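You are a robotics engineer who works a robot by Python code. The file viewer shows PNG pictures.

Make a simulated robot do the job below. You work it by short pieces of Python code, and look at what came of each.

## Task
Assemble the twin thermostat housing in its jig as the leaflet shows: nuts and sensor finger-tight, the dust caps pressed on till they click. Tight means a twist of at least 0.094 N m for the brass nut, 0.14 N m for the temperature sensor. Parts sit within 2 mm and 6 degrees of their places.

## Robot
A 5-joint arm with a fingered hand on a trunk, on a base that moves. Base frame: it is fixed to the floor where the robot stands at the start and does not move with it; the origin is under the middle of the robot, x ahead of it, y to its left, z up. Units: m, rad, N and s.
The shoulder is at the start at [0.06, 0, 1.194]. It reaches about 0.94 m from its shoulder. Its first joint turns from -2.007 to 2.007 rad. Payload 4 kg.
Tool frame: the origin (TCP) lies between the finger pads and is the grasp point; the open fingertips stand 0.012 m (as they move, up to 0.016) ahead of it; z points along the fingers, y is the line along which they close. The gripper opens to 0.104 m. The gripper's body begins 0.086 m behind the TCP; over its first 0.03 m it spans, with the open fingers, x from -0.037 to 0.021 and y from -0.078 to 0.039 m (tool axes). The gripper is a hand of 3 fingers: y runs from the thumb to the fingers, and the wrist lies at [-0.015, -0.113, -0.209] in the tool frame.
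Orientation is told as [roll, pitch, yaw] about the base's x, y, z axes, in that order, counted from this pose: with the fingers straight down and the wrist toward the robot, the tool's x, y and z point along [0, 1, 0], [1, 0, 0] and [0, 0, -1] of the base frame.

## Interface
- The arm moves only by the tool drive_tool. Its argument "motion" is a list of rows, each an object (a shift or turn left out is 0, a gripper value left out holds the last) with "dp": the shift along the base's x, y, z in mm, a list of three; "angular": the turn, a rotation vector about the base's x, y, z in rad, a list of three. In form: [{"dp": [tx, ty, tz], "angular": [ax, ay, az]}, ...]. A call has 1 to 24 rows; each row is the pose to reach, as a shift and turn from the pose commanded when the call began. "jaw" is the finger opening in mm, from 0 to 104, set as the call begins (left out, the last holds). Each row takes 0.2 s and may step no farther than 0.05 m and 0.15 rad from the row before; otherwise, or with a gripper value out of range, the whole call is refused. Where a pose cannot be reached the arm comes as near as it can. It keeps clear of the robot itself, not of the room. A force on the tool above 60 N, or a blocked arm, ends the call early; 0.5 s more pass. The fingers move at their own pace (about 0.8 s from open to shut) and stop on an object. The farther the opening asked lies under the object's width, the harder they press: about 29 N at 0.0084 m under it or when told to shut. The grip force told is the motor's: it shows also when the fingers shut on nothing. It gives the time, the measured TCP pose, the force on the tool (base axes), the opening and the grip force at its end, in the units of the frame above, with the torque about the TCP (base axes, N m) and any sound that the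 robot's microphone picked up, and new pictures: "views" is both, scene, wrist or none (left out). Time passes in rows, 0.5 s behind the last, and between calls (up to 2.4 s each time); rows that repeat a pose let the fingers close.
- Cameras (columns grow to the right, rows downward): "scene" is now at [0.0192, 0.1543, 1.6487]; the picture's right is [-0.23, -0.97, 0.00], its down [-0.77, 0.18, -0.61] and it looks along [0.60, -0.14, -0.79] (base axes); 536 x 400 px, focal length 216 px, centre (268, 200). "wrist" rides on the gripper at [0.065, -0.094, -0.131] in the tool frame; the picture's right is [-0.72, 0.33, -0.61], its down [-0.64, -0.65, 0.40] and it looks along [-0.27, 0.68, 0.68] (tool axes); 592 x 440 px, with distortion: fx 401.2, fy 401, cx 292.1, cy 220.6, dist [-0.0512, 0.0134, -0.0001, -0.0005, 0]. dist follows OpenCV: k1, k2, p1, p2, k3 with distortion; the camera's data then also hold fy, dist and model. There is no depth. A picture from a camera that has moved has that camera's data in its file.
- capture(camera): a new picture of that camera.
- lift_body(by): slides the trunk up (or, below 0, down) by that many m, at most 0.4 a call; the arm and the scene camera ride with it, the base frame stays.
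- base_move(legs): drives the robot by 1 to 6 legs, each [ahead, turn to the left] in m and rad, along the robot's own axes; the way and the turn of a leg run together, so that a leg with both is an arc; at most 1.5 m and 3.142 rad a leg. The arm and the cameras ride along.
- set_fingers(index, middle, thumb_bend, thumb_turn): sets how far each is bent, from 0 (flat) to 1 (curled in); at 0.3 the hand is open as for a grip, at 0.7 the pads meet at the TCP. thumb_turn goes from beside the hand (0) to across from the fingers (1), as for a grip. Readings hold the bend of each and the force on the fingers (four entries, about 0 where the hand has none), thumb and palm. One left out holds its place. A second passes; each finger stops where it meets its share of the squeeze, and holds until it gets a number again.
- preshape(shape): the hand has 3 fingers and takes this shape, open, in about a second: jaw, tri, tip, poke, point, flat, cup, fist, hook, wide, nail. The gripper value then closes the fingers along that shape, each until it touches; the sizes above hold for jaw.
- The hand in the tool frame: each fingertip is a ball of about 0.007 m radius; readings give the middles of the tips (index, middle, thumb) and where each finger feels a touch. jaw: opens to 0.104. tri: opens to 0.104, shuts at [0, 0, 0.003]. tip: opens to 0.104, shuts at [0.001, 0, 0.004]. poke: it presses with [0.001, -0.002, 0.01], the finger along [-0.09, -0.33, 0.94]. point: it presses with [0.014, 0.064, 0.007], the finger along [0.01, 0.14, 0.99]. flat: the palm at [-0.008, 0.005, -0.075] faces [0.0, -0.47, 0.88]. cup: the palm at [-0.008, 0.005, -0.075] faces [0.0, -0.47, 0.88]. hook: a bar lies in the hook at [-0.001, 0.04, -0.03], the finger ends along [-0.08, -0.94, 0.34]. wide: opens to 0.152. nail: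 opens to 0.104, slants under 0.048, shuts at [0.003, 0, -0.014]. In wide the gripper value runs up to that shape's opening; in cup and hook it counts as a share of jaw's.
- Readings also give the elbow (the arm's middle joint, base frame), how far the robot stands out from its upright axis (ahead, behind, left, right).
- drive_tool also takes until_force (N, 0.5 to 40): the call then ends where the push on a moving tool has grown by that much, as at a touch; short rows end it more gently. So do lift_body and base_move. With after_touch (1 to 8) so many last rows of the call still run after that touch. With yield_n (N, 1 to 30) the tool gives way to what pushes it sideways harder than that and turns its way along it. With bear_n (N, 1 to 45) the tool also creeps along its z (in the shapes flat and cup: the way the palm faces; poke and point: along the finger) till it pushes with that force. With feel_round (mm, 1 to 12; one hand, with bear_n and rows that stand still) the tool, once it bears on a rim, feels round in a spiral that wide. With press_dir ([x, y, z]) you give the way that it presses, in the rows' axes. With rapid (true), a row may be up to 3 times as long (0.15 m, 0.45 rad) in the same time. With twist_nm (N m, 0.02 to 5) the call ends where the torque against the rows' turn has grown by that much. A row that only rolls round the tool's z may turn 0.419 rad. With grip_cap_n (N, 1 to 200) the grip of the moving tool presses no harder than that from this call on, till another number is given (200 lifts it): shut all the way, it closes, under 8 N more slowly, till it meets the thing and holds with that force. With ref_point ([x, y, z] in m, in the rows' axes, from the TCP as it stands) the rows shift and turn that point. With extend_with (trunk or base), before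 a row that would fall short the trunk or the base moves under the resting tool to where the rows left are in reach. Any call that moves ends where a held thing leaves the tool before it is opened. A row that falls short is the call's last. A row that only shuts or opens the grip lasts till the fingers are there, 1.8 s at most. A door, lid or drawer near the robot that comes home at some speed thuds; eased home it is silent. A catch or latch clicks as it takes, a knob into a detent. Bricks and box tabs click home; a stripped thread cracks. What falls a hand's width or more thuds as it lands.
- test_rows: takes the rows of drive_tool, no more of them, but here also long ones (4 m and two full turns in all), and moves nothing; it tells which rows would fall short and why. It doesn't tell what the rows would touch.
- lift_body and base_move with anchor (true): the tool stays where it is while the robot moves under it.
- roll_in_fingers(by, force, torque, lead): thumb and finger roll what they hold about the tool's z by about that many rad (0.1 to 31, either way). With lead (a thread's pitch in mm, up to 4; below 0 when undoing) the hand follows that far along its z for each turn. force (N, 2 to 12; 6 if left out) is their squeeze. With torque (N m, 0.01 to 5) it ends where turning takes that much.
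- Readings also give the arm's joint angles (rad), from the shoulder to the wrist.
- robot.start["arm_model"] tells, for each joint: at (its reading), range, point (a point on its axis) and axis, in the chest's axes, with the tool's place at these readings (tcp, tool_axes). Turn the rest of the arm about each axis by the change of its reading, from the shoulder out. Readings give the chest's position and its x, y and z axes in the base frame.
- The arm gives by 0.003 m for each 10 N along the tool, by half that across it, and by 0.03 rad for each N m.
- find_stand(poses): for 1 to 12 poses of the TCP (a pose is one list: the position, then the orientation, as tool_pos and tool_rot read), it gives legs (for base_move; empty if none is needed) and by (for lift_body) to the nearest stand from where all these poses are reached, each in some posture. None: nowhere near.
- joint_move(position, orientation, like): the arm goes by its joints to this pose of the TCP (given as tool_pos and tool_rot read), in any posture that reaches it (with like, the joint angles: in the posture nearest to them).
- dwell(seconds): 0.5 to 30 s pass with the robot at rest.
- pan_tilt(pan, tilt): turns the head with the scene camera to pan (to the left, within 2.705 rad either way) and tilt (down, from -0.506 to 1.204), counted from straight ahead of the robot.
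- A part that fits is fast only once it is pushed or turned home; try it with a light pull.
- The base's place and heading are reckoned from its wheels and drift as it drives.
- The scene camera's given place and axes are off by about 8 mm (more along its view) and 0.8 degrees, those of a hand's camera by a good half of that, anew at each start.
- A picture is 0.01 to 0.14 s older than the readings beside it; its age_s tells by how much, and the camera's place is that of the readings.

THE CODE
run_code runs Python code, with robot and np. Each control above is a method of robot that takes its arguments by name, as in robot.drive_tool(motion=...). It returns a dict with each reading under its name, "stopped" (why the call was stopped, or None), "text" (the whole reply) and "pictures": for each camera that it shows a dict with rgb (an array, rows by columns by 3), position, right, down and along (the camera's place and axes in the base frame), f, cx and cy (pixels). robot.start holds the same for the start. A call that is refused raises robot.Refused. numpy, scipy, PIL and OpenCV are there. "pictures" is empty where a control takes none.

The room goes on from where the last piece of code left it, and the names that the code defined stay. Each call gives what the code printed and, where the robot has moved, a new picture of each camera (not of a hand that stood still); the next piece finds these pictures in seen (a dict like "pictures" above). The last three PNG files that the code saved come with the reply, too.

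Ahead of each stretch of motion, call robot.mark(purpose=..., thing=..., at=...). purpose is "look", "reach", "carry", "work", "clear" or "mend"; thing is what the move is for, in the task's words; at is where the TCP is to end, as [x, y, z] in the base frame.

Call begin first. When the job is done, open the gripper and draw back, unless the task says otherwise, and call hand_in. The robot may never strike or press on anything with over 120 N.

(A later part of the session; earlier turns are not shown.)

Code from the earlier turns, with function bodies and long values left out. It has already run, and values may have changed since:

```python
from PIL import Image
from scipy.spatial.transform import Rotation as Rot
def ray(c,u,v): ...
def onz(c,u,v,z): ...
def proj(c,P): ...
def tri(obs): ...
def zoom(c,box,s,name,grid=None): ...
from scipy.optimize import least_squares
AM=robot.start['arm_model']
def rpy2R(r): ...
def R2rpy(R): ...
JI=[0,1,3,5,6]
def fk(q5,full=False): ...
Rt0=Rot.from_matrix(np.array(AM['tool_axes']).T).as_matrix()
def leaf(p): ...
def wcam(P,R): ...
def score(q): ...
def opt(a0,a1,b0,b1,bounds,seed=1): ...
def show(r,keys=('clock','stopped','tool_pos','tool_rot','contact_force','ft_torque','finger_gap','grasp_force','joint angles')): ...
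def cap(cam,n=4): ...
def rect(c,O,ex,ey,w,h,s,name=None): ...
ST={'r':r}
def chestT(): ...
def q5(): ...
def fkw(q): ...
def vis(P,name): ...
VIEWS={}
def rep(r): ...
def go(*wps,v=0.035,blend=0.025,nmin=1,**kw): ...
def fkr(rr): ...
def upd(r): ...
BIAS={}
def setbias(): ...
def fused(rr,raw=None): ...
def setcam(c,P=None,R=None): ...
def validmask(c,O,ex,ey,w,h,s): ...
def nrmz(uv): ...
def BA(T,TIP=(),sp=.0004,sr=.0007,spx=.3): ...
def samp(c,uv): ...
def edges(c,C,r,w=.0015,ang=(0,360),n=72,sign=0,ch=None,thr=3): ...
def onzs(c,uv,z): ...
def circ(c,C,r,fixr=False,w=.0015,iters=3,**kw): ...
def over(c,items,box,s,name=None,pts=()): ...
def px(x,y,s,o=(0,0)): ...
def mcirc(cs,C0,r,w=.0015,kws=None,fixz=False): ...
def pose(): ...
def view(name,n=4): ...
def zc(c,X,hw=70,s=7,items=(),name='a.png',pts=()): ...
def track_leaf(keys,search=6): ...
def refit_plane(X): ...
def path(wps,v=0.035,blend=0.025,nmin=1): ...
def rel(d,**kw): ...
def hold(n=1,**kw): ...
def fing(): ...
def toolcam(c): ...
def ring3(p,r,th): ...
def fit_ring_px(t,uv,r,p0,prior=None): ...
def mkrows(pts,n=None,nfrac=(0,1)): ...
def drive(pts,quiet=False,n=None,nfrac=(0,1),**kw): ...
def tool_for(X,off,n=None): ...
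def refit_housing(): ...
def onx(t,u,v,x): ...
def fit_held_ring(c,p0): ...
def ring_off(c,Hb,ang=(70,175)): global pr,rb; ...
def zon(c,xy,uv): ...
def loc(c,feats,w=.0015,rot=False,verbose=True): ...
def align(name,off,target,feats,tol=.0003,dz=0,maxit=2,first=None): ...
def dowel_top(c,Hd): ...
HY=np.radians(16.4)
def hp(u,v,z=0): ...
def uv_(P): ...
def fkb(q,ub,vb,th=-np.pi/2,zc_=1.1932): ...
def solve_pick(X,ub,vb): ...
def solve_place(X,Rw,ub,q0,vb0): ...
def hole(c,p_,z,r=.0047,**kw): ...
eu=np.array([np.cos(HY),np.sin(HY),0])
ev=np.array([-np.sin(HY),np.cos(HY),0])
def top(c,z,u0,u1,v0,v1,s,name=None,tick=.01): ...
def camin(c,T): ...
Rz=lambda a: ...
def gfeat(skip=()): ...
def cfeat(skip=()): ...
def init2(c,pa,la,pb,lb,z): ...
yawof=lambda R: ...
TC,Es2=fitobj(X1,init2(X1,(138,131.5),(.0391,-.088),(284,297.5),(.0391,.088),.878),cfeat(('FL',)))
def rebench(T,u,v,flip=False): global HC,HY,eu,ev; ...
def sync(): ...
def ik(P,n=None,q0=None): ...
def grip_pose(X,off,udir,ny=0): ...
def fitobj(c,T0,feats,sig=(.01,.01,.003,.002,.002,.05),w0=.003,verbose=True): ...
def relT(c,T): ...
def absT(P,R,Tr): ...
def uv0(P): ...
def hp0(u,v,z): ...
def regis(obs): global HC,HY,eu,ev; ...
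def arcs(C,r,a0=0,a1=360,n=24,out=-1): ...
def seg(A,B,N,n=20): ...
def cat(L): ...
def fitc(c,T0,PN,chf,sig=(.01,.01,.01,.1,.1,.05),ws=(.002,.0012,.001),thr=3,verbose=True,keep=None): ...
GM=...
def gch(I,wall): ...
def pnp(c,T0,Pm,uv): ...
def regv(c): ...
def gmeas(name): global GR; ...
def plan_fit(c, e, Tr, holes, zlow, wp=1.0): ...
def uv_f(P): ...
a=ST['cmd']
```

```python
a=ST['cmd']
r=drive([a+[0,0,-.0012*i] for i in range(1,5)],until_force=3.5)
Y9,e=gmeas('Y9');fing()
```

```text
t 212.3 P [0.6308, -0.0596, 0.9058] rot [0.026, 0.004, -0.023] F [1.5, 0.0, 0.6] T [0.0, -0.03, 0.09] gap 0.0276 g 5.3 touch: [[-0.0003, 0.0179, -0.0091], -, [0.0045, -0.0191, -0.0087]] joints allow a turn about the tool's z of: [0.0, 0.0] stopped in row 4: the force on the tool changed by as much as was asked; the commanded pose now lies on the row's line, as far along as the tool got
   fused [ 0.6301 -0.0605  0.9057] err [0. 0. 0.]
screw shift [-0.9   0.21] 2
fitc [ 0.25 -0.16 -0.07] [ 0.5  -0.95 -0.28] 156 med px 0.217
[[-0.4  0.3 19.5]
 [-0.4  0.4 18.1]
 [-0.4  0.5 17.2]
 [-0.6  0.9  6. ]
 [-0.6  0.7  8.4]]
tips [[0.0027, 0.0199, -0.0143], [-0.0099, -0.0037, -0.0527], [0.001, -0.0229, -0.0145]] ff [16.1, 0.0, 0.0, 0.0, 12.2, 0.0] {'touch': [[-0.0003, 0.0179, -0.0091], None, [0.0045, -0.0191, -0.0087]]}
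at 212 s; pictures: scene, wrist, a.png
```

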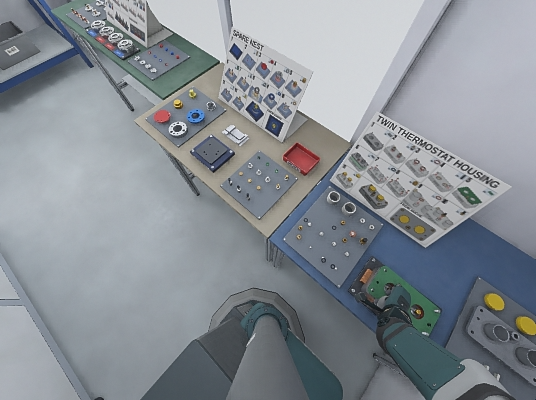

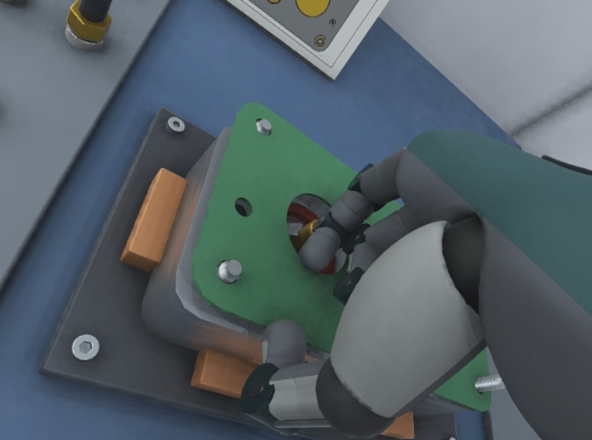

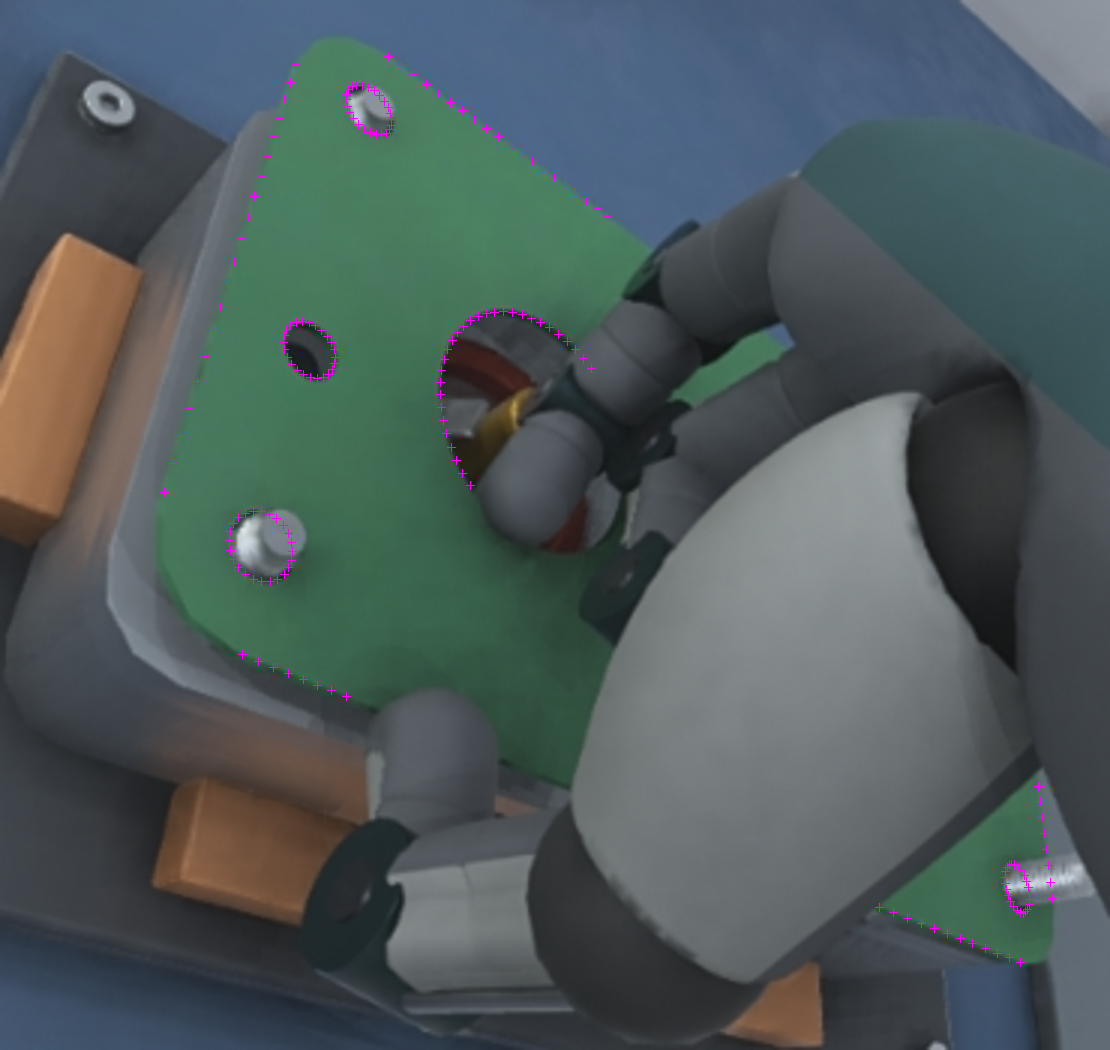

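```python
robot.mark(purpose='clear',thing='green gasket',at=ST['cmd'].tolist())
r=drive([ST['cmd']-0.001*eu+[0,0,.0005]]*3,jaw=37);fing()
Y10=view('Y10');zoom(Y10,(100,70,520,440),3,'a.png')
```

```text
t 213.4 P [0.6294, -0.0626, 0.9062] rot [0.026, 0.003, -0.026] F [-0.2, 1.0, 0.4] T [-0.01, -0.07, 0.03] gap 0.0362 g 0.1 mean force: [-0.26, 0.19, 0.43] touch: [[0.0018, 0.035, -0.0106], -, -] joints allow a turn about the tool's z of: [0.0, 0.0]
   fused [ 0.6292 -0.0624  0.9062] err [ 0.1 -1.7 -0.1]
tips [[0.0017, 0.0251, -0.0133], [-0.0099, -0.0037, -0.0527], [0.0011, -0.027, -0.0142]] ff [1.1, 0.1, 0.1, 0.0, 0.1, 0.1] {'touch': [[0.0018, 0.035, -0.0106], None, None]}
at 213 s; pictures: scene, wrist, a.png
```

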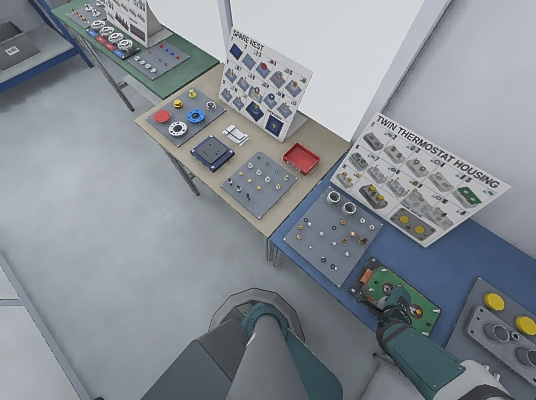

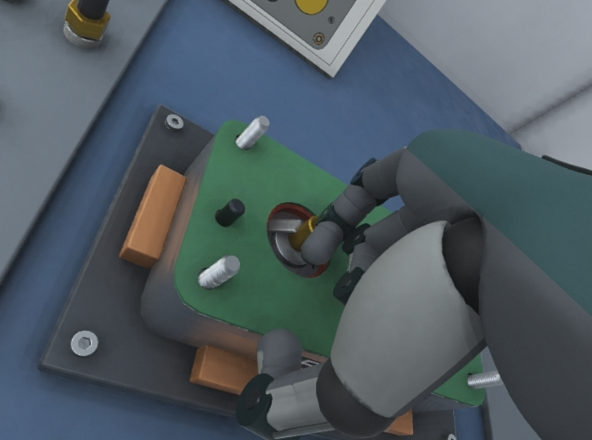

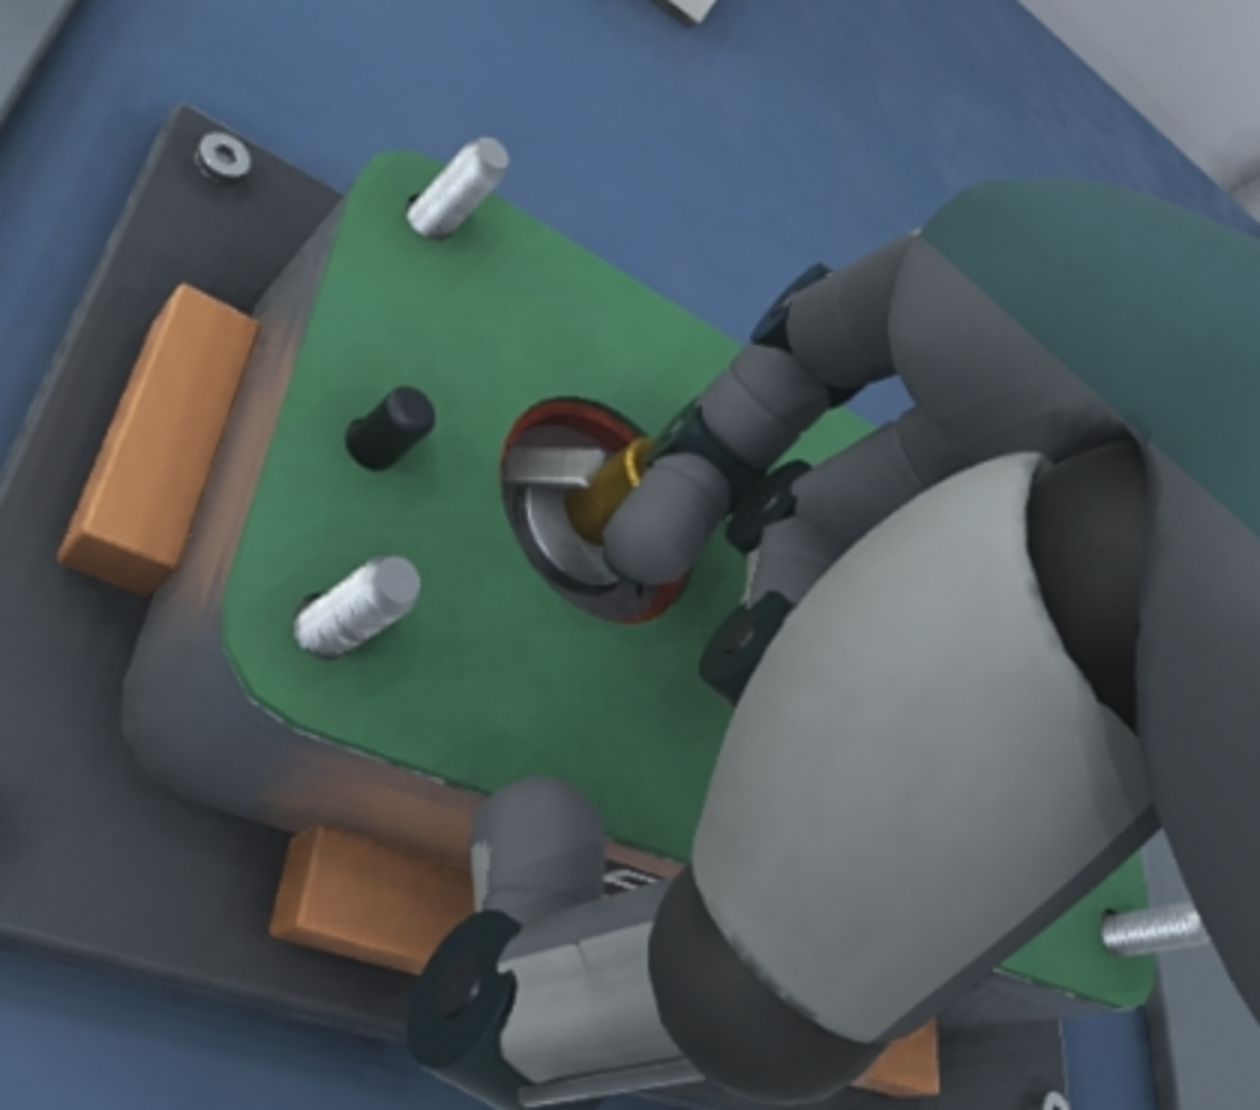

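```python
Tg,E=fitc(Y10,(hp(0,0,.002),Rz(HY)),GM,gch);print(uv_(Tg[0]),yawof(Tg[1]),Tg[1][2])
print(TC[0],yawof(TC[1]))
ims=[]
for nm in('X8','X11','X12'):
    c=VIEWS[nm];Tc,E=fitobj(c,TC,cfeat(),sig=(.005,.005,.001,.002,.002,.03));print(nm,Tc[0],yawof(Tc[1]))
    B=TC[0]+TC[1]@[-.028,0,0]
    its=[(B,.011),(B+[0,0,.02],.011,(255,0,0))]+[(TC[0]+TC[1]@[0,s*.046,z],.022,(255,255,0)) for s in(1,-1) for z in(0,.035)]
    u,v=proj(c,B)[0];x0=int(u-80);y0=int(max(0,v-80));ims.append(over(c,its,(x0,y0,x0+150,y0+130),4))
Image.fromarray(np.hstack(ims)).save('a.png')
print([k for k in VIEWS if k[0]=='X'])
for nm in('X1','X2','X3','X4'):
    print(nm,VIEWS[nm]['P'],proj(VIEWS[nm],B))
```

```text
fitc [0.55 0.51 0.12] [-0.1  -0.48  0.08] 127 med px 0.198
[0.0007 0.0003 0.9021] 15.361339625638658 [ 0.0076 -0.0039  1.    ]
[ 0.8671 -0.3642  0.8792] -164.67739552245305
fit [ 0.53  0.34 -0.79] [-0.21 -0.23  0.11] [0, 36, 7, 17, 0, 36] med mm 0.058
X8 [ 0.8676 -0.3638  0.8784] -164.56775038620273
fit [-3.49 -0.27  0.72] [-0.08  0.15 -0.18] [0, 36, 9, 5, 0, 36] med mm 0.062
X11 [ 0.8636 -0.3645  0.8799] -164.85674392452447
fit [ 1.51  0.62 -1.43] [ 0.09 -0.32  0.01] [0, 36, 0, 36, 9, 36] med mm 0.058
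X12 [ 0.8686 -0.3636  0.8777] -164.66450319273486
['X1', 'X2', 'X3', 'X4', 'X5', 'X6', 'X7', 'X8', 'X9', 'X10', 'X11', 'X12']
X1 [ 0.7357 -0.3958  0.9924] [[253.2516 174.2192]]
X2 [ 0.7319 -0.3985  0.8939] [[348.3355 127.0195]]
X3 [ 0.7298 -0.4011  0.8738] [[368.9817 112.6554]]
X4 [ 0.7297 -0.4011  0.8698] [[373.6437 110.2985]]
at 213 s; pictures: a.png
```

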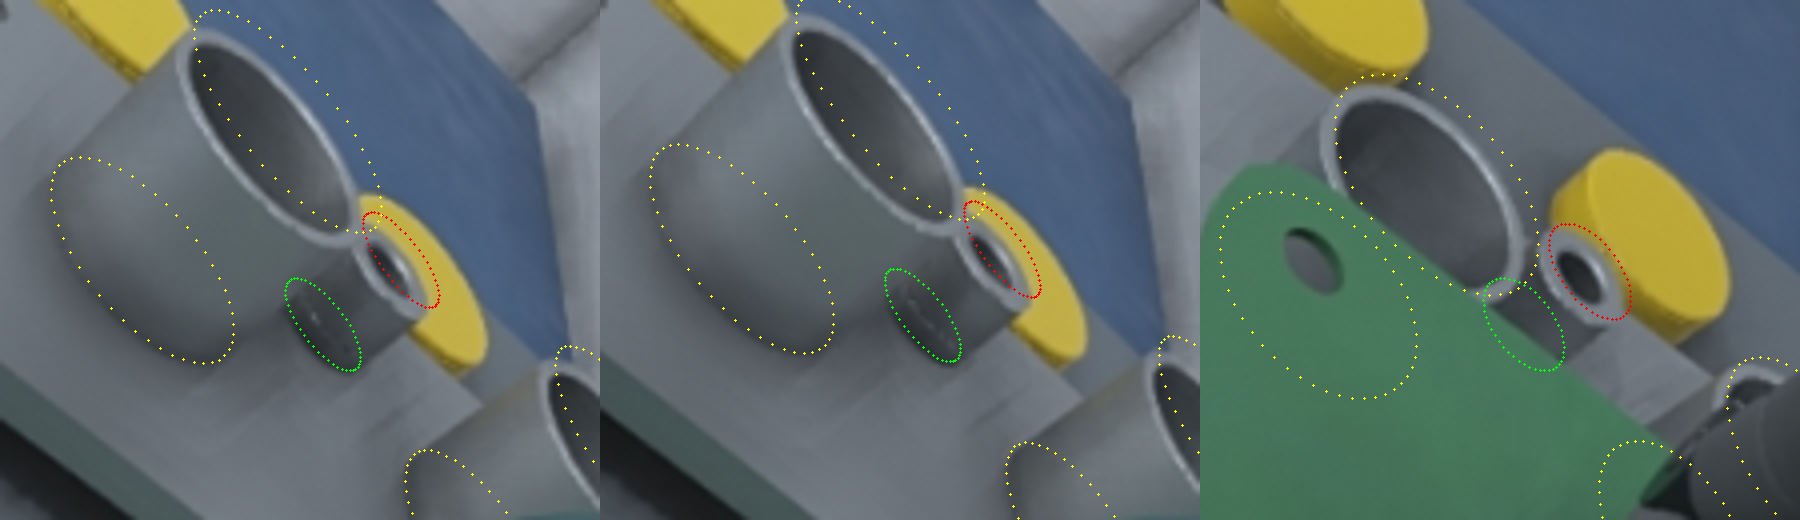

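```python
B=TC[0]+TC[1]@[-.028,0,0]
cs=[VIEWS[n] for n in('X1','X2','X8','X12')]
Cb,rb,m=mcirc(cs,B+[0,0,.017],.011,w=.002,kws=[dict(sign=-1)]*4);print('boss',Cb,rb,m,TC[1].T@(Cb-TC[0]))
Ch,rh,m=mcirc(cs,Cb,.0058,w=.0015,kws=[dict(sign=1)]*4);print('hole',Ch,rh,m,TC[1].T@(Ch-TC[0]))
Cn,rn,m=mcirc(cs,TC[0]+TC[1]@[0,-.046,.031],.0215,w=.0015,kws=[dict(sign=-1)]*4);print('neck',Cn,rn,m,TC[1].T@(Cn-TC[0]))
ims=[]
for c in cs[:3]:
    its=[(Cb,rb,(255,0,0)),(Ch,rh),(Cn,rn,(255,255,0)),(np.r_[Cb[:2],TC[0][2]],rb)]
    u,v=proj(c,B)[0];x0=int(u-80);y0=int(max(0,v-80));ims.append(over(c,its,(x0,y0,x0+150,y0+130),4))
Image.fromarray(np.hstack(ims)).save('a.png');zoom(VIEWS['X1'],(0,0,592,440),2,'b.png')
P,R,pts=fk(q5(),True);print('roll axis in tool',R.T@(pts[4]-P),R.T@(pts[3]-P));
a=np.array(AM['axis'][JI[4]]);print(Rt0.T@a,Rt0.T@(np.array(AM['point'][JI[4]])-np.array(AM['tcp'])))
print('base uv',uv_(np.r_[ST['r']['robot x, y, heading'][:2],0]),np.degrees(ST['r']['robot x, y, heading'][2]-HY))
```

```text
boss [ 0.8971 -0.3571  0.8948] 0.01155 0.242 [-0.0308  0.001   0.0156]
hole [ 0.8962 -0.3569  0.8949] 0.00602 0.123 [-0.03    0.0006  0.0157]
neck [ 0.8568 -0.3197  0.9093] 0.0222 0.141 [-0.0018 -0.0457  0.03  ]
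roll axis in tool [-0.0151 -0.0714 -0.1532] [-0.015  -0.1135 -0.2092]
[0.     0.6018 0.7986] [-0.0151 -0.0714 -0.1532]
base uv [-0.49    0.2187  0.    ] -90.1132828814151
at 213 s; pictures: a.png, b.png
```

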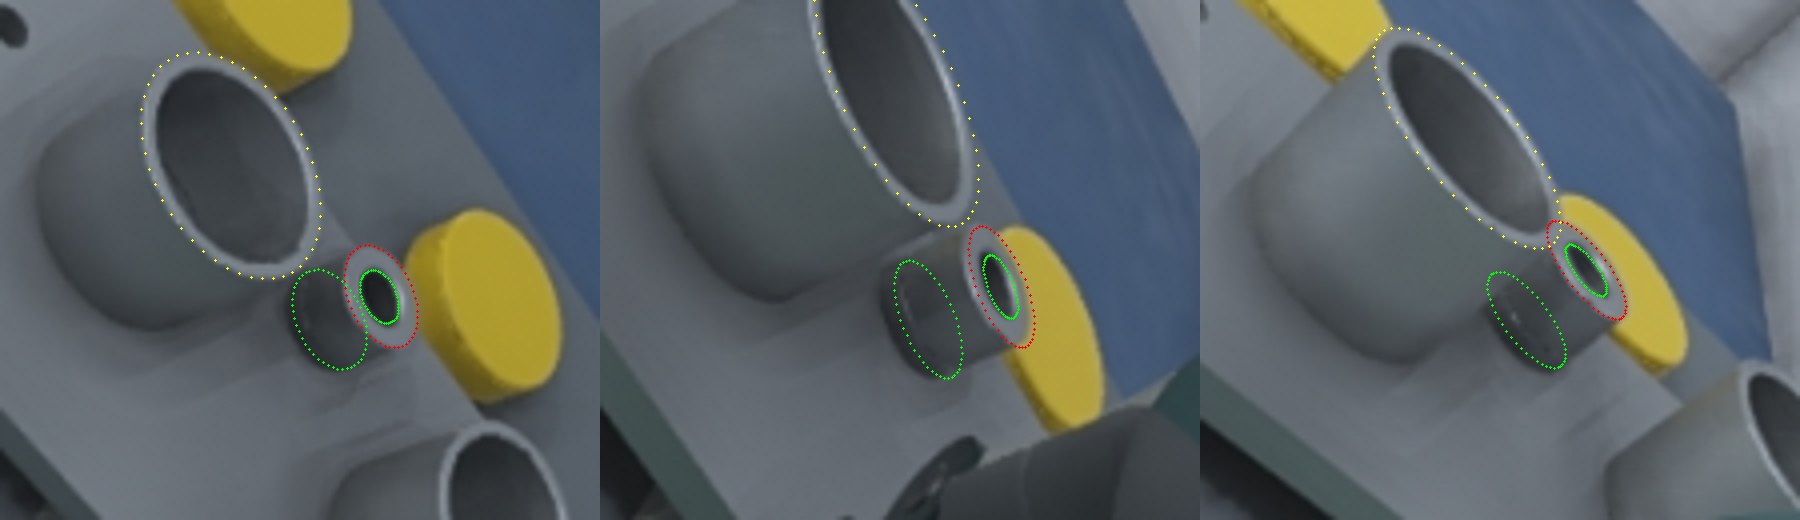

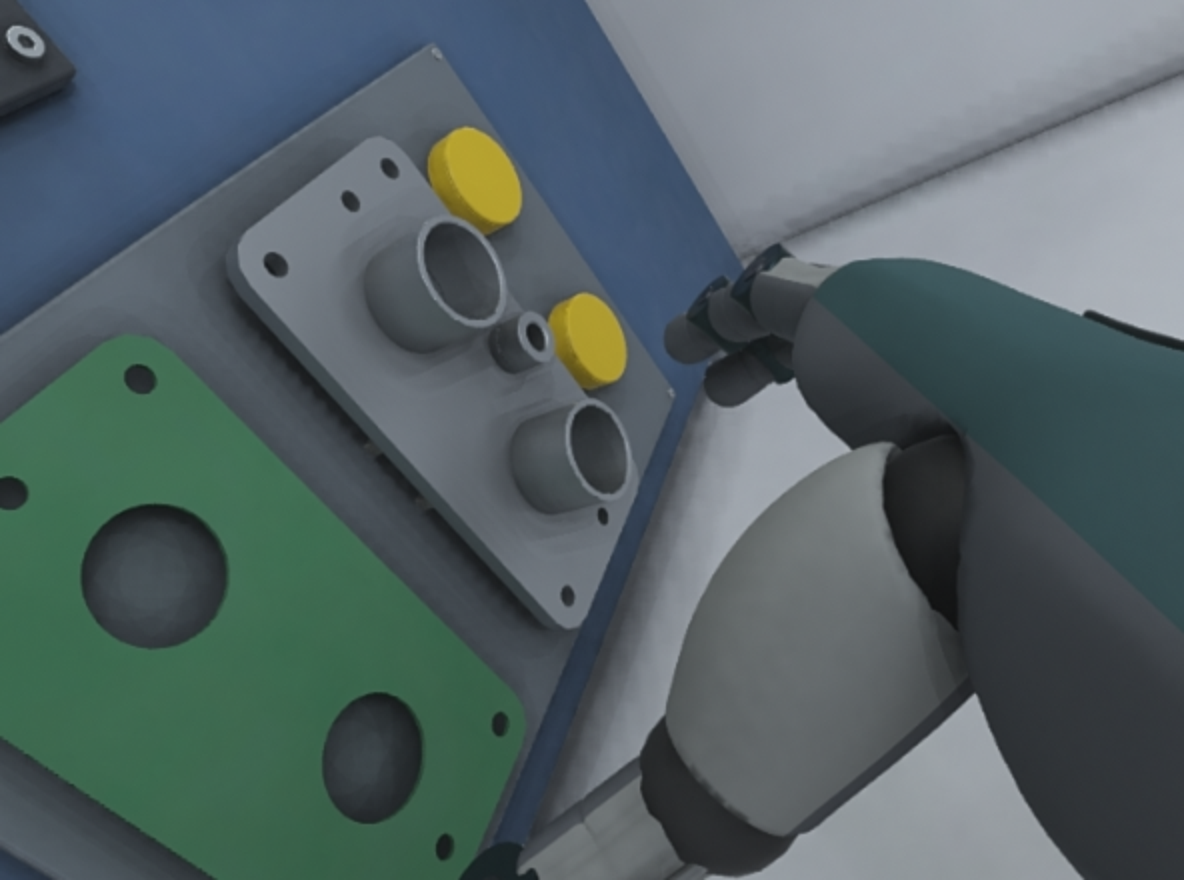

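```python
def Rtool(yaw,pitch=0): # tool axes in bench frame; pitch>0: fingers (y) lower
    return Rot.from_euler('z',yaw).as_matrix()@Rot.from_euler('y',pitch).as_matrix()@np.array([[0,1,0],[1,0,0],[0,0,-1.]])
Bc=np.array([0.1106+0.029,-0.2996,0.878+0.0115])
OFF=np.array([-0.002,0,0.005])
def pickq(vb,q5_=-0.2,tilt=np.radians(4),ub=-0.49,X=Bc):
    def f(q):
        P,R=fkb(np.r_[q,q5_],ub,vb);return np.r_[P+R@OFF-X,.3*(R[2,1]+np.sin(tilt))]
    s=least_squares(f,[-1.3,.9,1.7,0]);q=np.r_[s.x,q5_];return q,fkb(q,ub,vb)
for vb in(-0.08,-0.05,-0.02,0.05):
    q,(P,R)=pickq(vb)
    Rw=Rot.from_euler('z',np.pi).as_matrix()@R;Xp=np.array([-0.029,0,0.91+0.0115])-Rw@OFF
    x,e=solve_place(Xp,Rw,-0.49,[q[0],1.15,1.06,1.6,2.9],0.2)
    print(vb,q.round(3),'y yaw',np.degrees(np.arctan2(R[1,1],R[0,1])).round(1),'side tilt',np.degrees(np.arcsin(R[2,0])).round(1),'| place',x.round(3),round(e,5))
```

```text
-0.08 [-1.314  0.946  1.512  0.099 -0.2  ] y yaw -5.5 side tilt -6.3 | place [-1.315  0.945  1.395  1.387  2.942  0.186] 0.0
-0.05 [-1.27   0.963  1.474  0.12  -0.2  ] y yaw -8.1 side tilt -6.3 | place [-1.271  0.961  1.362  1.404  2.942  0.208] 0.0
-0.02 [-1.227  0.984  1.428  0.144 -0.2  ] y yaw -10.5 side tilt -6.3 | place [-1.228  0.979  1.323  1.424  2.942  0.231] 0.0
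0.05 [-1.132  1.049  1.291  0.217 -0.2  ] y yaw -16.0 side tilt -6.3 | place [-1.132  1.036  1.208  1.482  2.942  0.282] 0.0
at 213 s; pictures: none, as the robot has not moved
```

```python
print(AM['range'])
tg=ST['cmd']+0.05*np.array([1,0,0])+[0,0,0.075]
robot.mark(purpose='clear',thing='green gasket',at=tg.tolist())
r=go(ST['cmd']+[-0.001,0,0.035],tg,v=0.02,n=[0,0,1],nfrac=(.3,1))
Y11=view('Y11');zoom(Y11,(0,0,592,440),2,'a.png')
robot.mark(purpose='reach',thing='cover',at=hp(0.14,-0.30,-0.005).tolist())
r=upd(robot.preshape(shape='jaw'));rep(r)
r=upd(robot.base_move(legs=[[0.259,0]]));rep(r);sync();print(r['robot x, y, heading'])
Z1=view('Z1');zoom(Z1,(0,0,592,440),2,'b.png')
```

```text
[[-1.95477, 1.95477], [-0.31416, 2.70526], [0.0, 0.0], [0.03491, 2.56563], [0.0, 0.0], [-2.00713, 2.00713], [-3.00197, 3.00197]]
t 215.2 P [0.6799, -0.0612, 0.981] rot [-0.003, -0.001, 0.013] F [0.6, 0.1, -0.4] T [-0.04, 0.04, -0.01] gap 0.0377 g 0.0 joints allow a turn about the tool's z of: [0.0, 0.0]
   fused [ 0.6801 -0.0616  0.9816] err [ 0.9 -0.8  0.4]
t 216.1 P [0.6798, -0.0612, 0.9808] rot [-0.003, -0.001, 0.013] F [-0.3, 0.4, 0.3] T [0.02, -0.05, 0.01] gap 0.1018 g 0.1
t 217.8 P [0.7466, -0.3117, 0.9824] rot [0.0, 0.001, 0.011] F [0.3, 0.2, 0.0] T [0.06, 0.03, 0.01] gap 0.0984 g 0.2
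[0.2167, -0.273, -1.309]
at 218 s; pictures: scene, wrist, a.png, b.png
```

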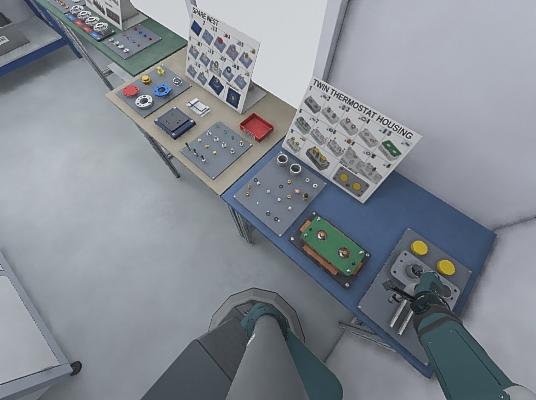

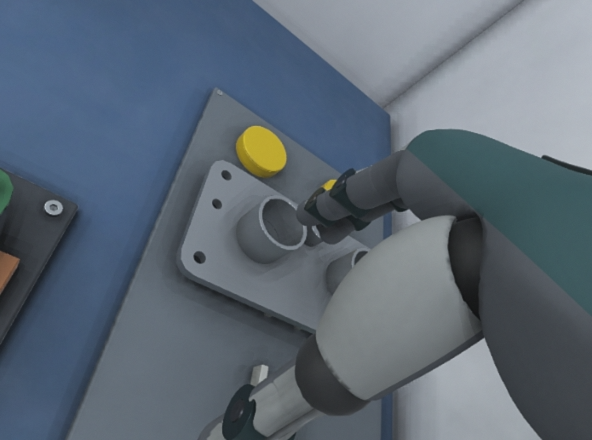

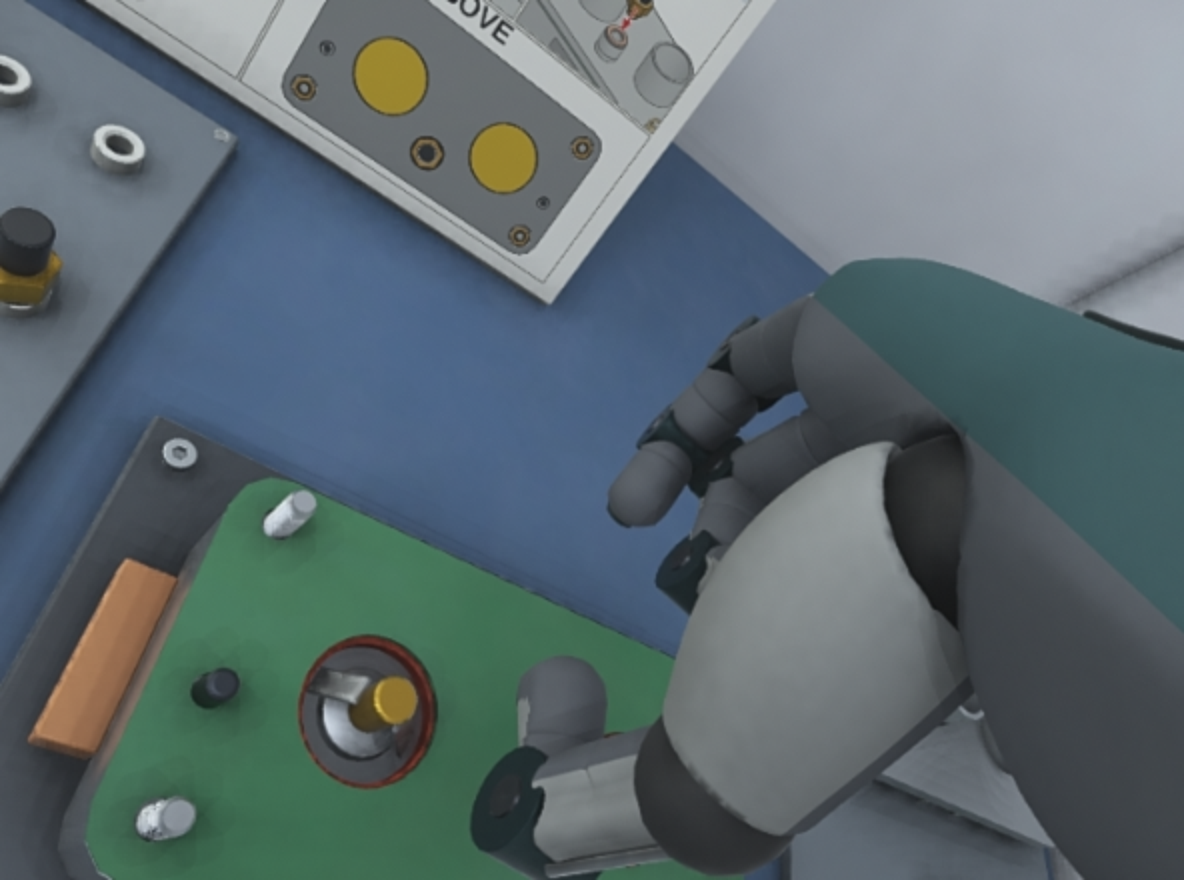

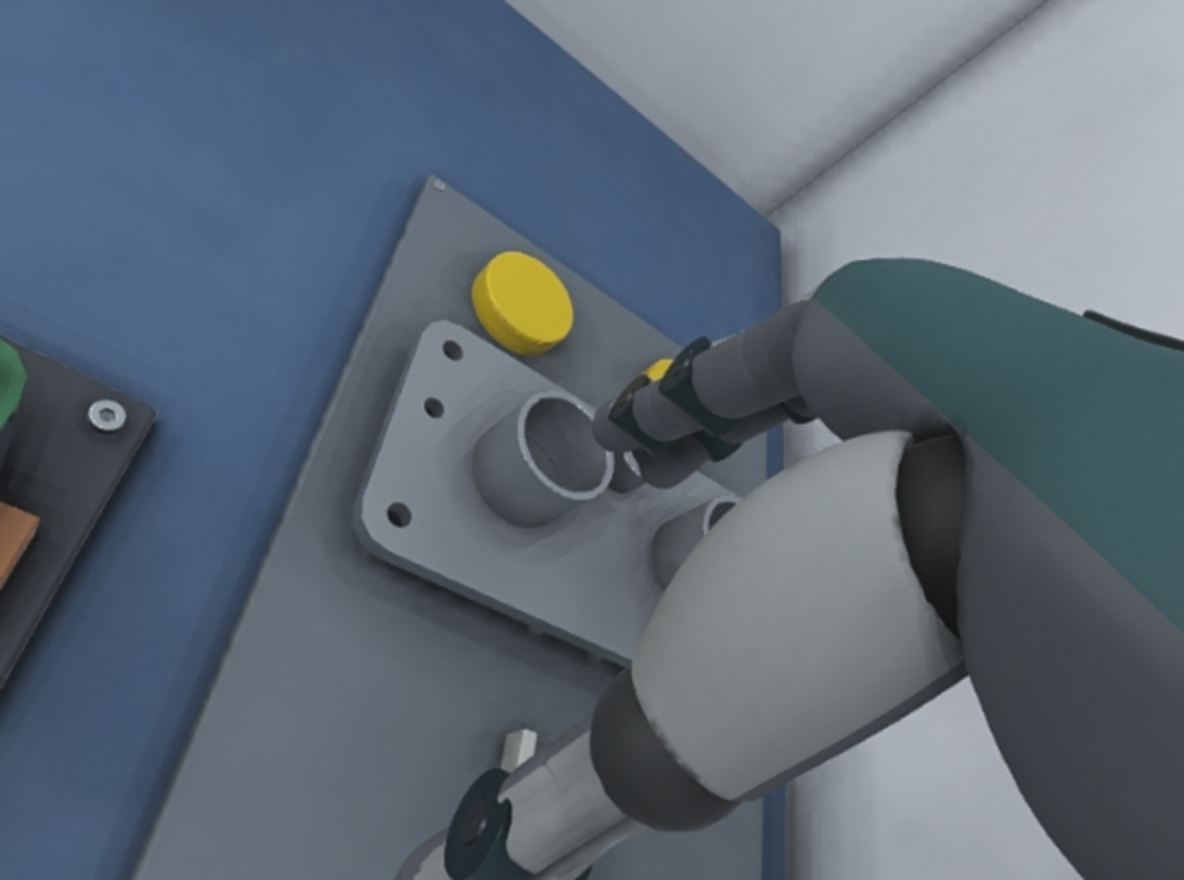

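```python
TC0=(np.r_[TC[0][:2],.8783],TC[1])
TZ,E=fitobj(Z1,TC0,cfeat(skip=('BL','FL','dL')),sig=(.01,.01,.0005,.001,.001,.03),w0=.004);print(TZ[0],yawof(TZ[1]))
Cn,rn,m,E2=circ(Z1,TZ[0]+TZ[1]@[0,-.046,.031],.022,sign=-1);print(TZ[1].T@(Cn-TZ[0]),rn,m)
Cs,rs_,m,_=circ(Z1,onz(Z1,53,207,.8635),.00507,sign=-1);print('screw RB',uv_(Cs),rs_,m)
over(Z1,[(TZ[0]+TZ[1]@[-.029,0,.0168],.011),(Cn,rn)],(160,130,380,330),5,'a.png',pts=E)
def pickw(X,q5_=-0.2,tilt=np.radians(4),off=OFF):
    def f(q):
        P,R=fkw(np.r_[q,q5_]);P=P+R@BIAS['p'];return np.r_[P+R@off-X,.3*(R[2,1]+np.sin(tilt))]
    s=least_squares(f,q5()[:4]);q=np.r_[s.x,q5_];P,R=fkw(q);return P+R@BIAS['p'],R.T@[0,0,-1.],q
Bw=TZ[0]+TZ[1]@[-.029,0,.0115]
Pg,ng,qg=pickw(Bw);print(Pg,ng,qg)
robot.mark(purpose='reach',thing='cover',at=Pg.tolist())
r=go(Pg+[-0.01,0,0.065],Pg+[0,0,0.022],v=0.025,n=ng,nfrac=(0,.8),jaw=38);fing()
Z2=view('Z2');zoom(Z2,(120,80,480,440),3,'b.png')
```

```text
fit [-2.1  -0.38  0.26] [ 0.    0.01 -0.07] [36, 36, 36] med mm 0.041
[ 0.865  -0.3646  0.8786] -164.7489236119922
[-0.0006 -0.0454  0.031 ] 0.022088673387019076 0.10521510969830825
screw RB [ 0.0665 -0.118   0.8635] 0.0050985868643972495 0.03289714269622207
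[ 0.893  -0.3544  0.8948] [0.1077 0.0698 0.9917] [-1.2644  0.9736  1.453   0.1299 -0.2   ]
t 220.2 P [0.8922, -0.3525, 0.9156] rot [-0.11, 0.068, 0.116] F [-0.8, 0.2, 0.5] T [0.02, 0.0, 0.02] gap 0.0379 g 0.0 joints allow a turn about the tool's z of: [0.0, 0.0]
   fused [ 0.8922 -0.3522  0.9152] err [-0.8  2.2 -1.7]
tips [[0.0054, 0.0259, 0.0033], [-0.0115, 0.0258, 0.0039], [0.0005, -0.0267, 0.0035]] ff [0.1, 0.0, 0.0, 0.1, 0.0, 0.1] {}
at 220 s; pictures: scene, wrist, a.png, b.png
```

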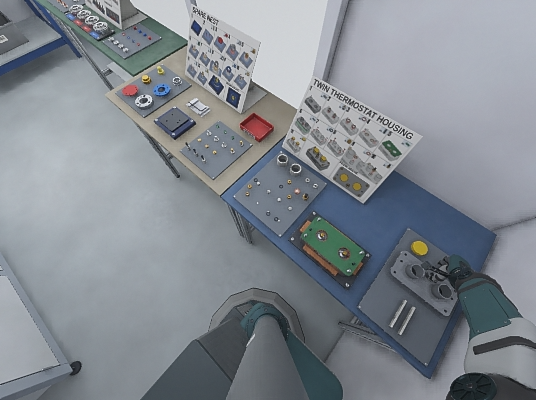

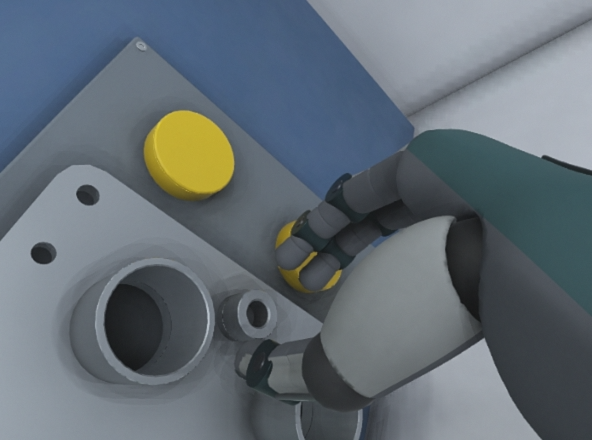

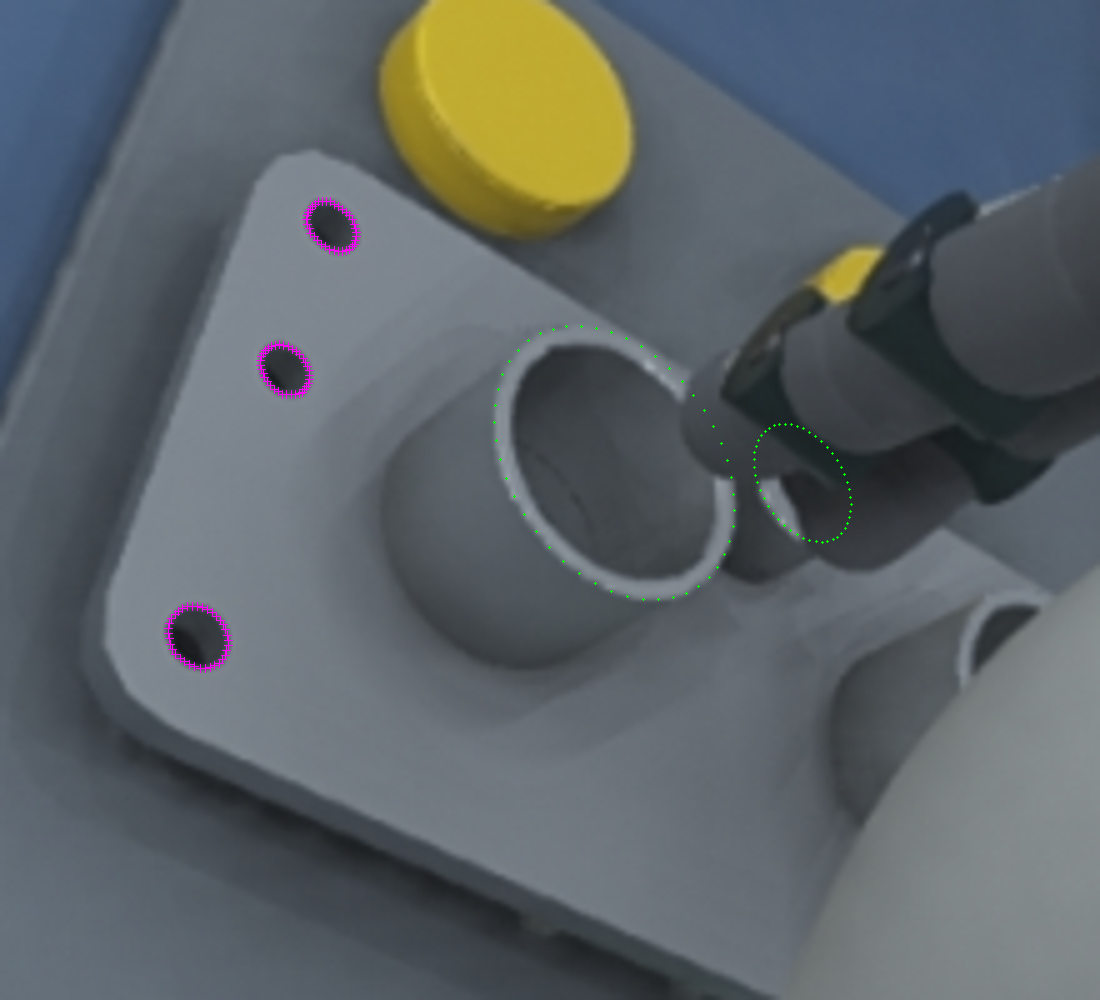

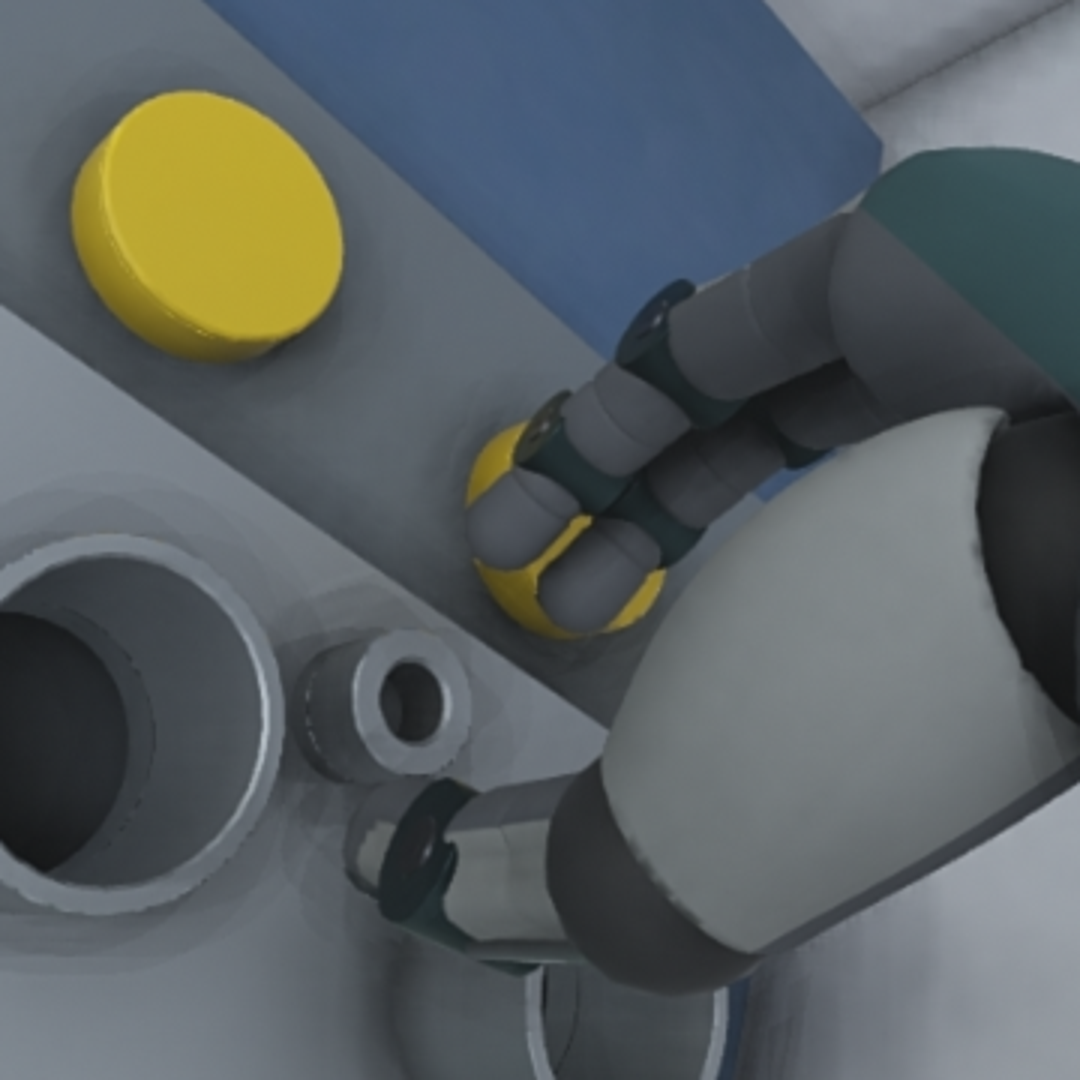

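```python
def cf2(keys):
    F={'BL':([.0391,.088,0],.0045,1),'BR':([.0391,-.088,0],.0045,1),'FL':([-.0391,.088,0],.0045,1),'FR':([-.0391,-.088,0],.0045,1),'dL':([-.0089,.088,0],.0042,1),'dR':([-.0089,-.088,0],.0042,1),
       'nR':([0,-.046,NH],.022,-1),'nRi':([0,-.046,NH],.019,1),'boss':([BU,0,BH],.011,0),'bh':([BU,0,BH],.0059,1)}
    return [(np.array(F[k][0]),F[k][1],dict(sign=F[k][2],n=48)) for k in keys]
NH,BU,BH=.031,-.029,.0168
TZ2,E=fitobj(Z2,TZ,cf2(['FR','dR','nR']),sig=(.01,.01,.002,.004,.004,.02),w0=.003);print(TZ2[0],yawof(TZ2[1]))
Ch,rh,m,E2=circ(Z2,onz(Z2,257,314,.8953),.0059,sign=1);print(Ch,rh,m,TZ2[1].T@(Ch-TZ2[0]))
Ci,ri,m,E3=circ(Z2,TZ2[0]+TZ2[1]@[0,-.046,NH],.019,sign=1);print(ri,m,TZ2[1].T@(Ci-TZ2[0]))
over(Z2,[(Ch,.011),(Ch-[0,0,.0168],.011)],(10,150,330,420),3.5,'a.png',pts=np.r_[E,E2])
print('boss in tool',Z2['R'].T@(Ch-Z2['P']))
for t in ST['r']['fingertips']:
    w=Z2['P']+Z2['R']@np.array(t);print(t,(TZ2[1].T@(w-TZ2[0])).round(4))
```

```text
fit [-1.04  2.83 -0.94] [0.09 0.22 0.05] [48, 48, 48] med mm 0.085
[ 0.864  -0.3617  0.8776] -164.70259643122395
[ 0.8906 -0.3541  0.8953] 0.006195697957454653 0.05393873587288467 [-0.0277 -0.0005  0.0177]
0.0190432377743233 0.052166094837368185 [ 0.0001 -0.0462  0.031 ]
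boss in tool [ 0.0005 -0.0004  0.0205]
[0.0054, 0.0259, 0.0033] [-0.0558 -0.0031  0.0325]
[-0.0115, 0.0258, 0.0039] [-0.0532  0.0135  0.0338]
[0.0005, -0.0267, 0.0035] [-0.0032 -0.0061  0.0364]
at 220 s; pictures: a.png
```

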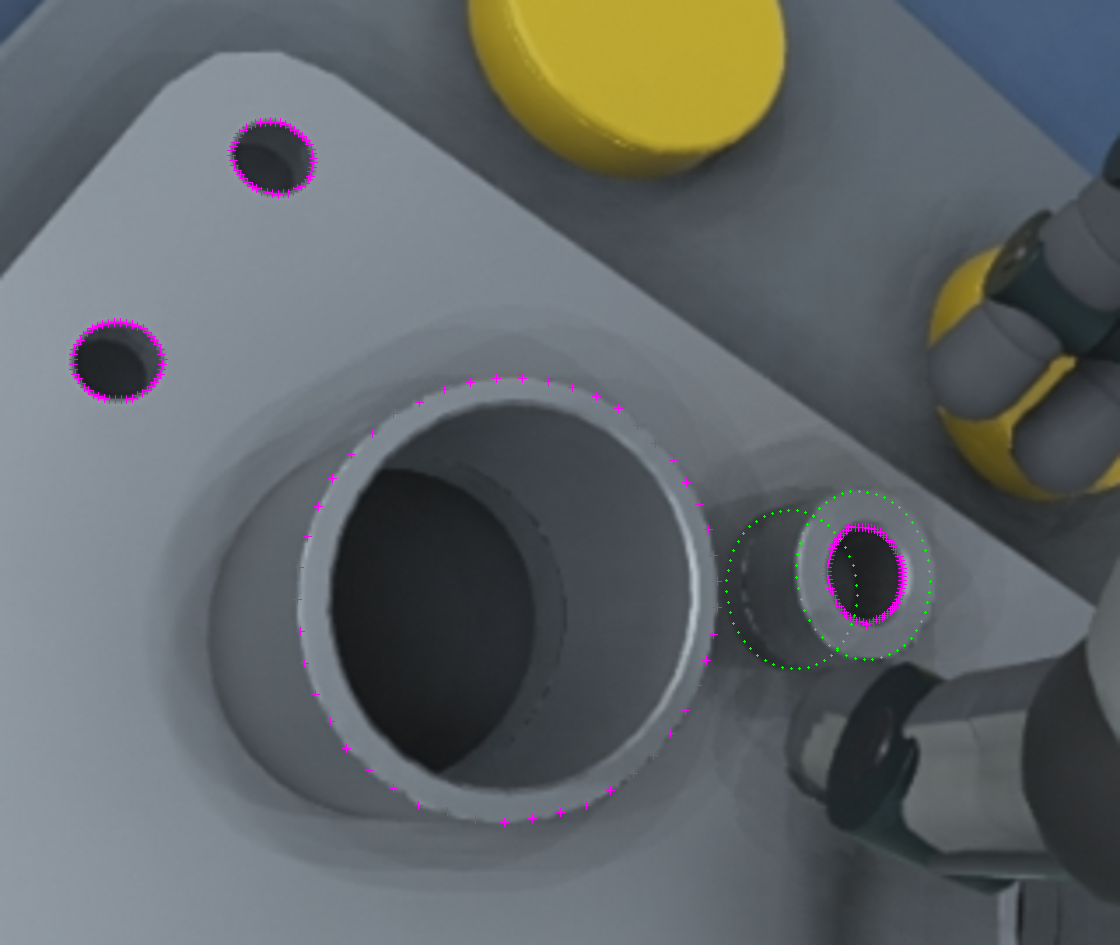

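```python
BU,BH=-.028,.0175
tg=ST['cmd']+TZ2[1]@[0.0007,-0.0003,0]+[0,0,-0.0235]
r=go(tg,v=0.005,until_force=3.0);fing()
Z3=view('Z3');TZ3,E=fitobj(Z3,TZ2,cf2(['FR','dR','nR','nRi']),sig=(.01,.01,.002,.004,.004,.02),w0=.002)
for t in ST['r']['fingertips']:
    w=Z3['P']+Z3['R']@np.array(t);print(t,(TZ3[1].T@(w-TZ3[0])).round(4))
zoom(Z3,(120,140,420,440),3.5,'a.png')
```

```text
t 222.0 P [0.8917, -0.3516, 0.8904] rot [-0.11, 0.068, 0.116] F [0.4, -0.2, 0.5] T [0.03, 0.03, -0.01] gap 0.0379 g 0.1 joints allow a turn about the tool's z of: [0.0, 0.0]
   fused [ 0.892  -0.3518  0.8912] err [-0.2  2.5 -2.1]
tips [[0.0054, 0.0259, 0.0033], [-0.0115, 0.0258, 0.0039], [0.0005, -0.0267, 0.0035]] ff [0.0, 0.0, 0.1, 0.0, 0.0, 0.0] {}
fit [-0.71 -0.03  0.21] [-0.17  0.06 -0.08] [48, 48, 48, 48] med mm 0.082
[0.0054, 0.0259, 0.0033] [-0.0562 -0.003   0.0086]
[-0.0115, 0.0258, 0.0039] [-0.0537  0.0137  0.0099]
[0.0005, -0.0267, 0.0035] [-0.0036 -0.0059  0.0124]
at 222 s; pictures: scene, wrist, a.png
```

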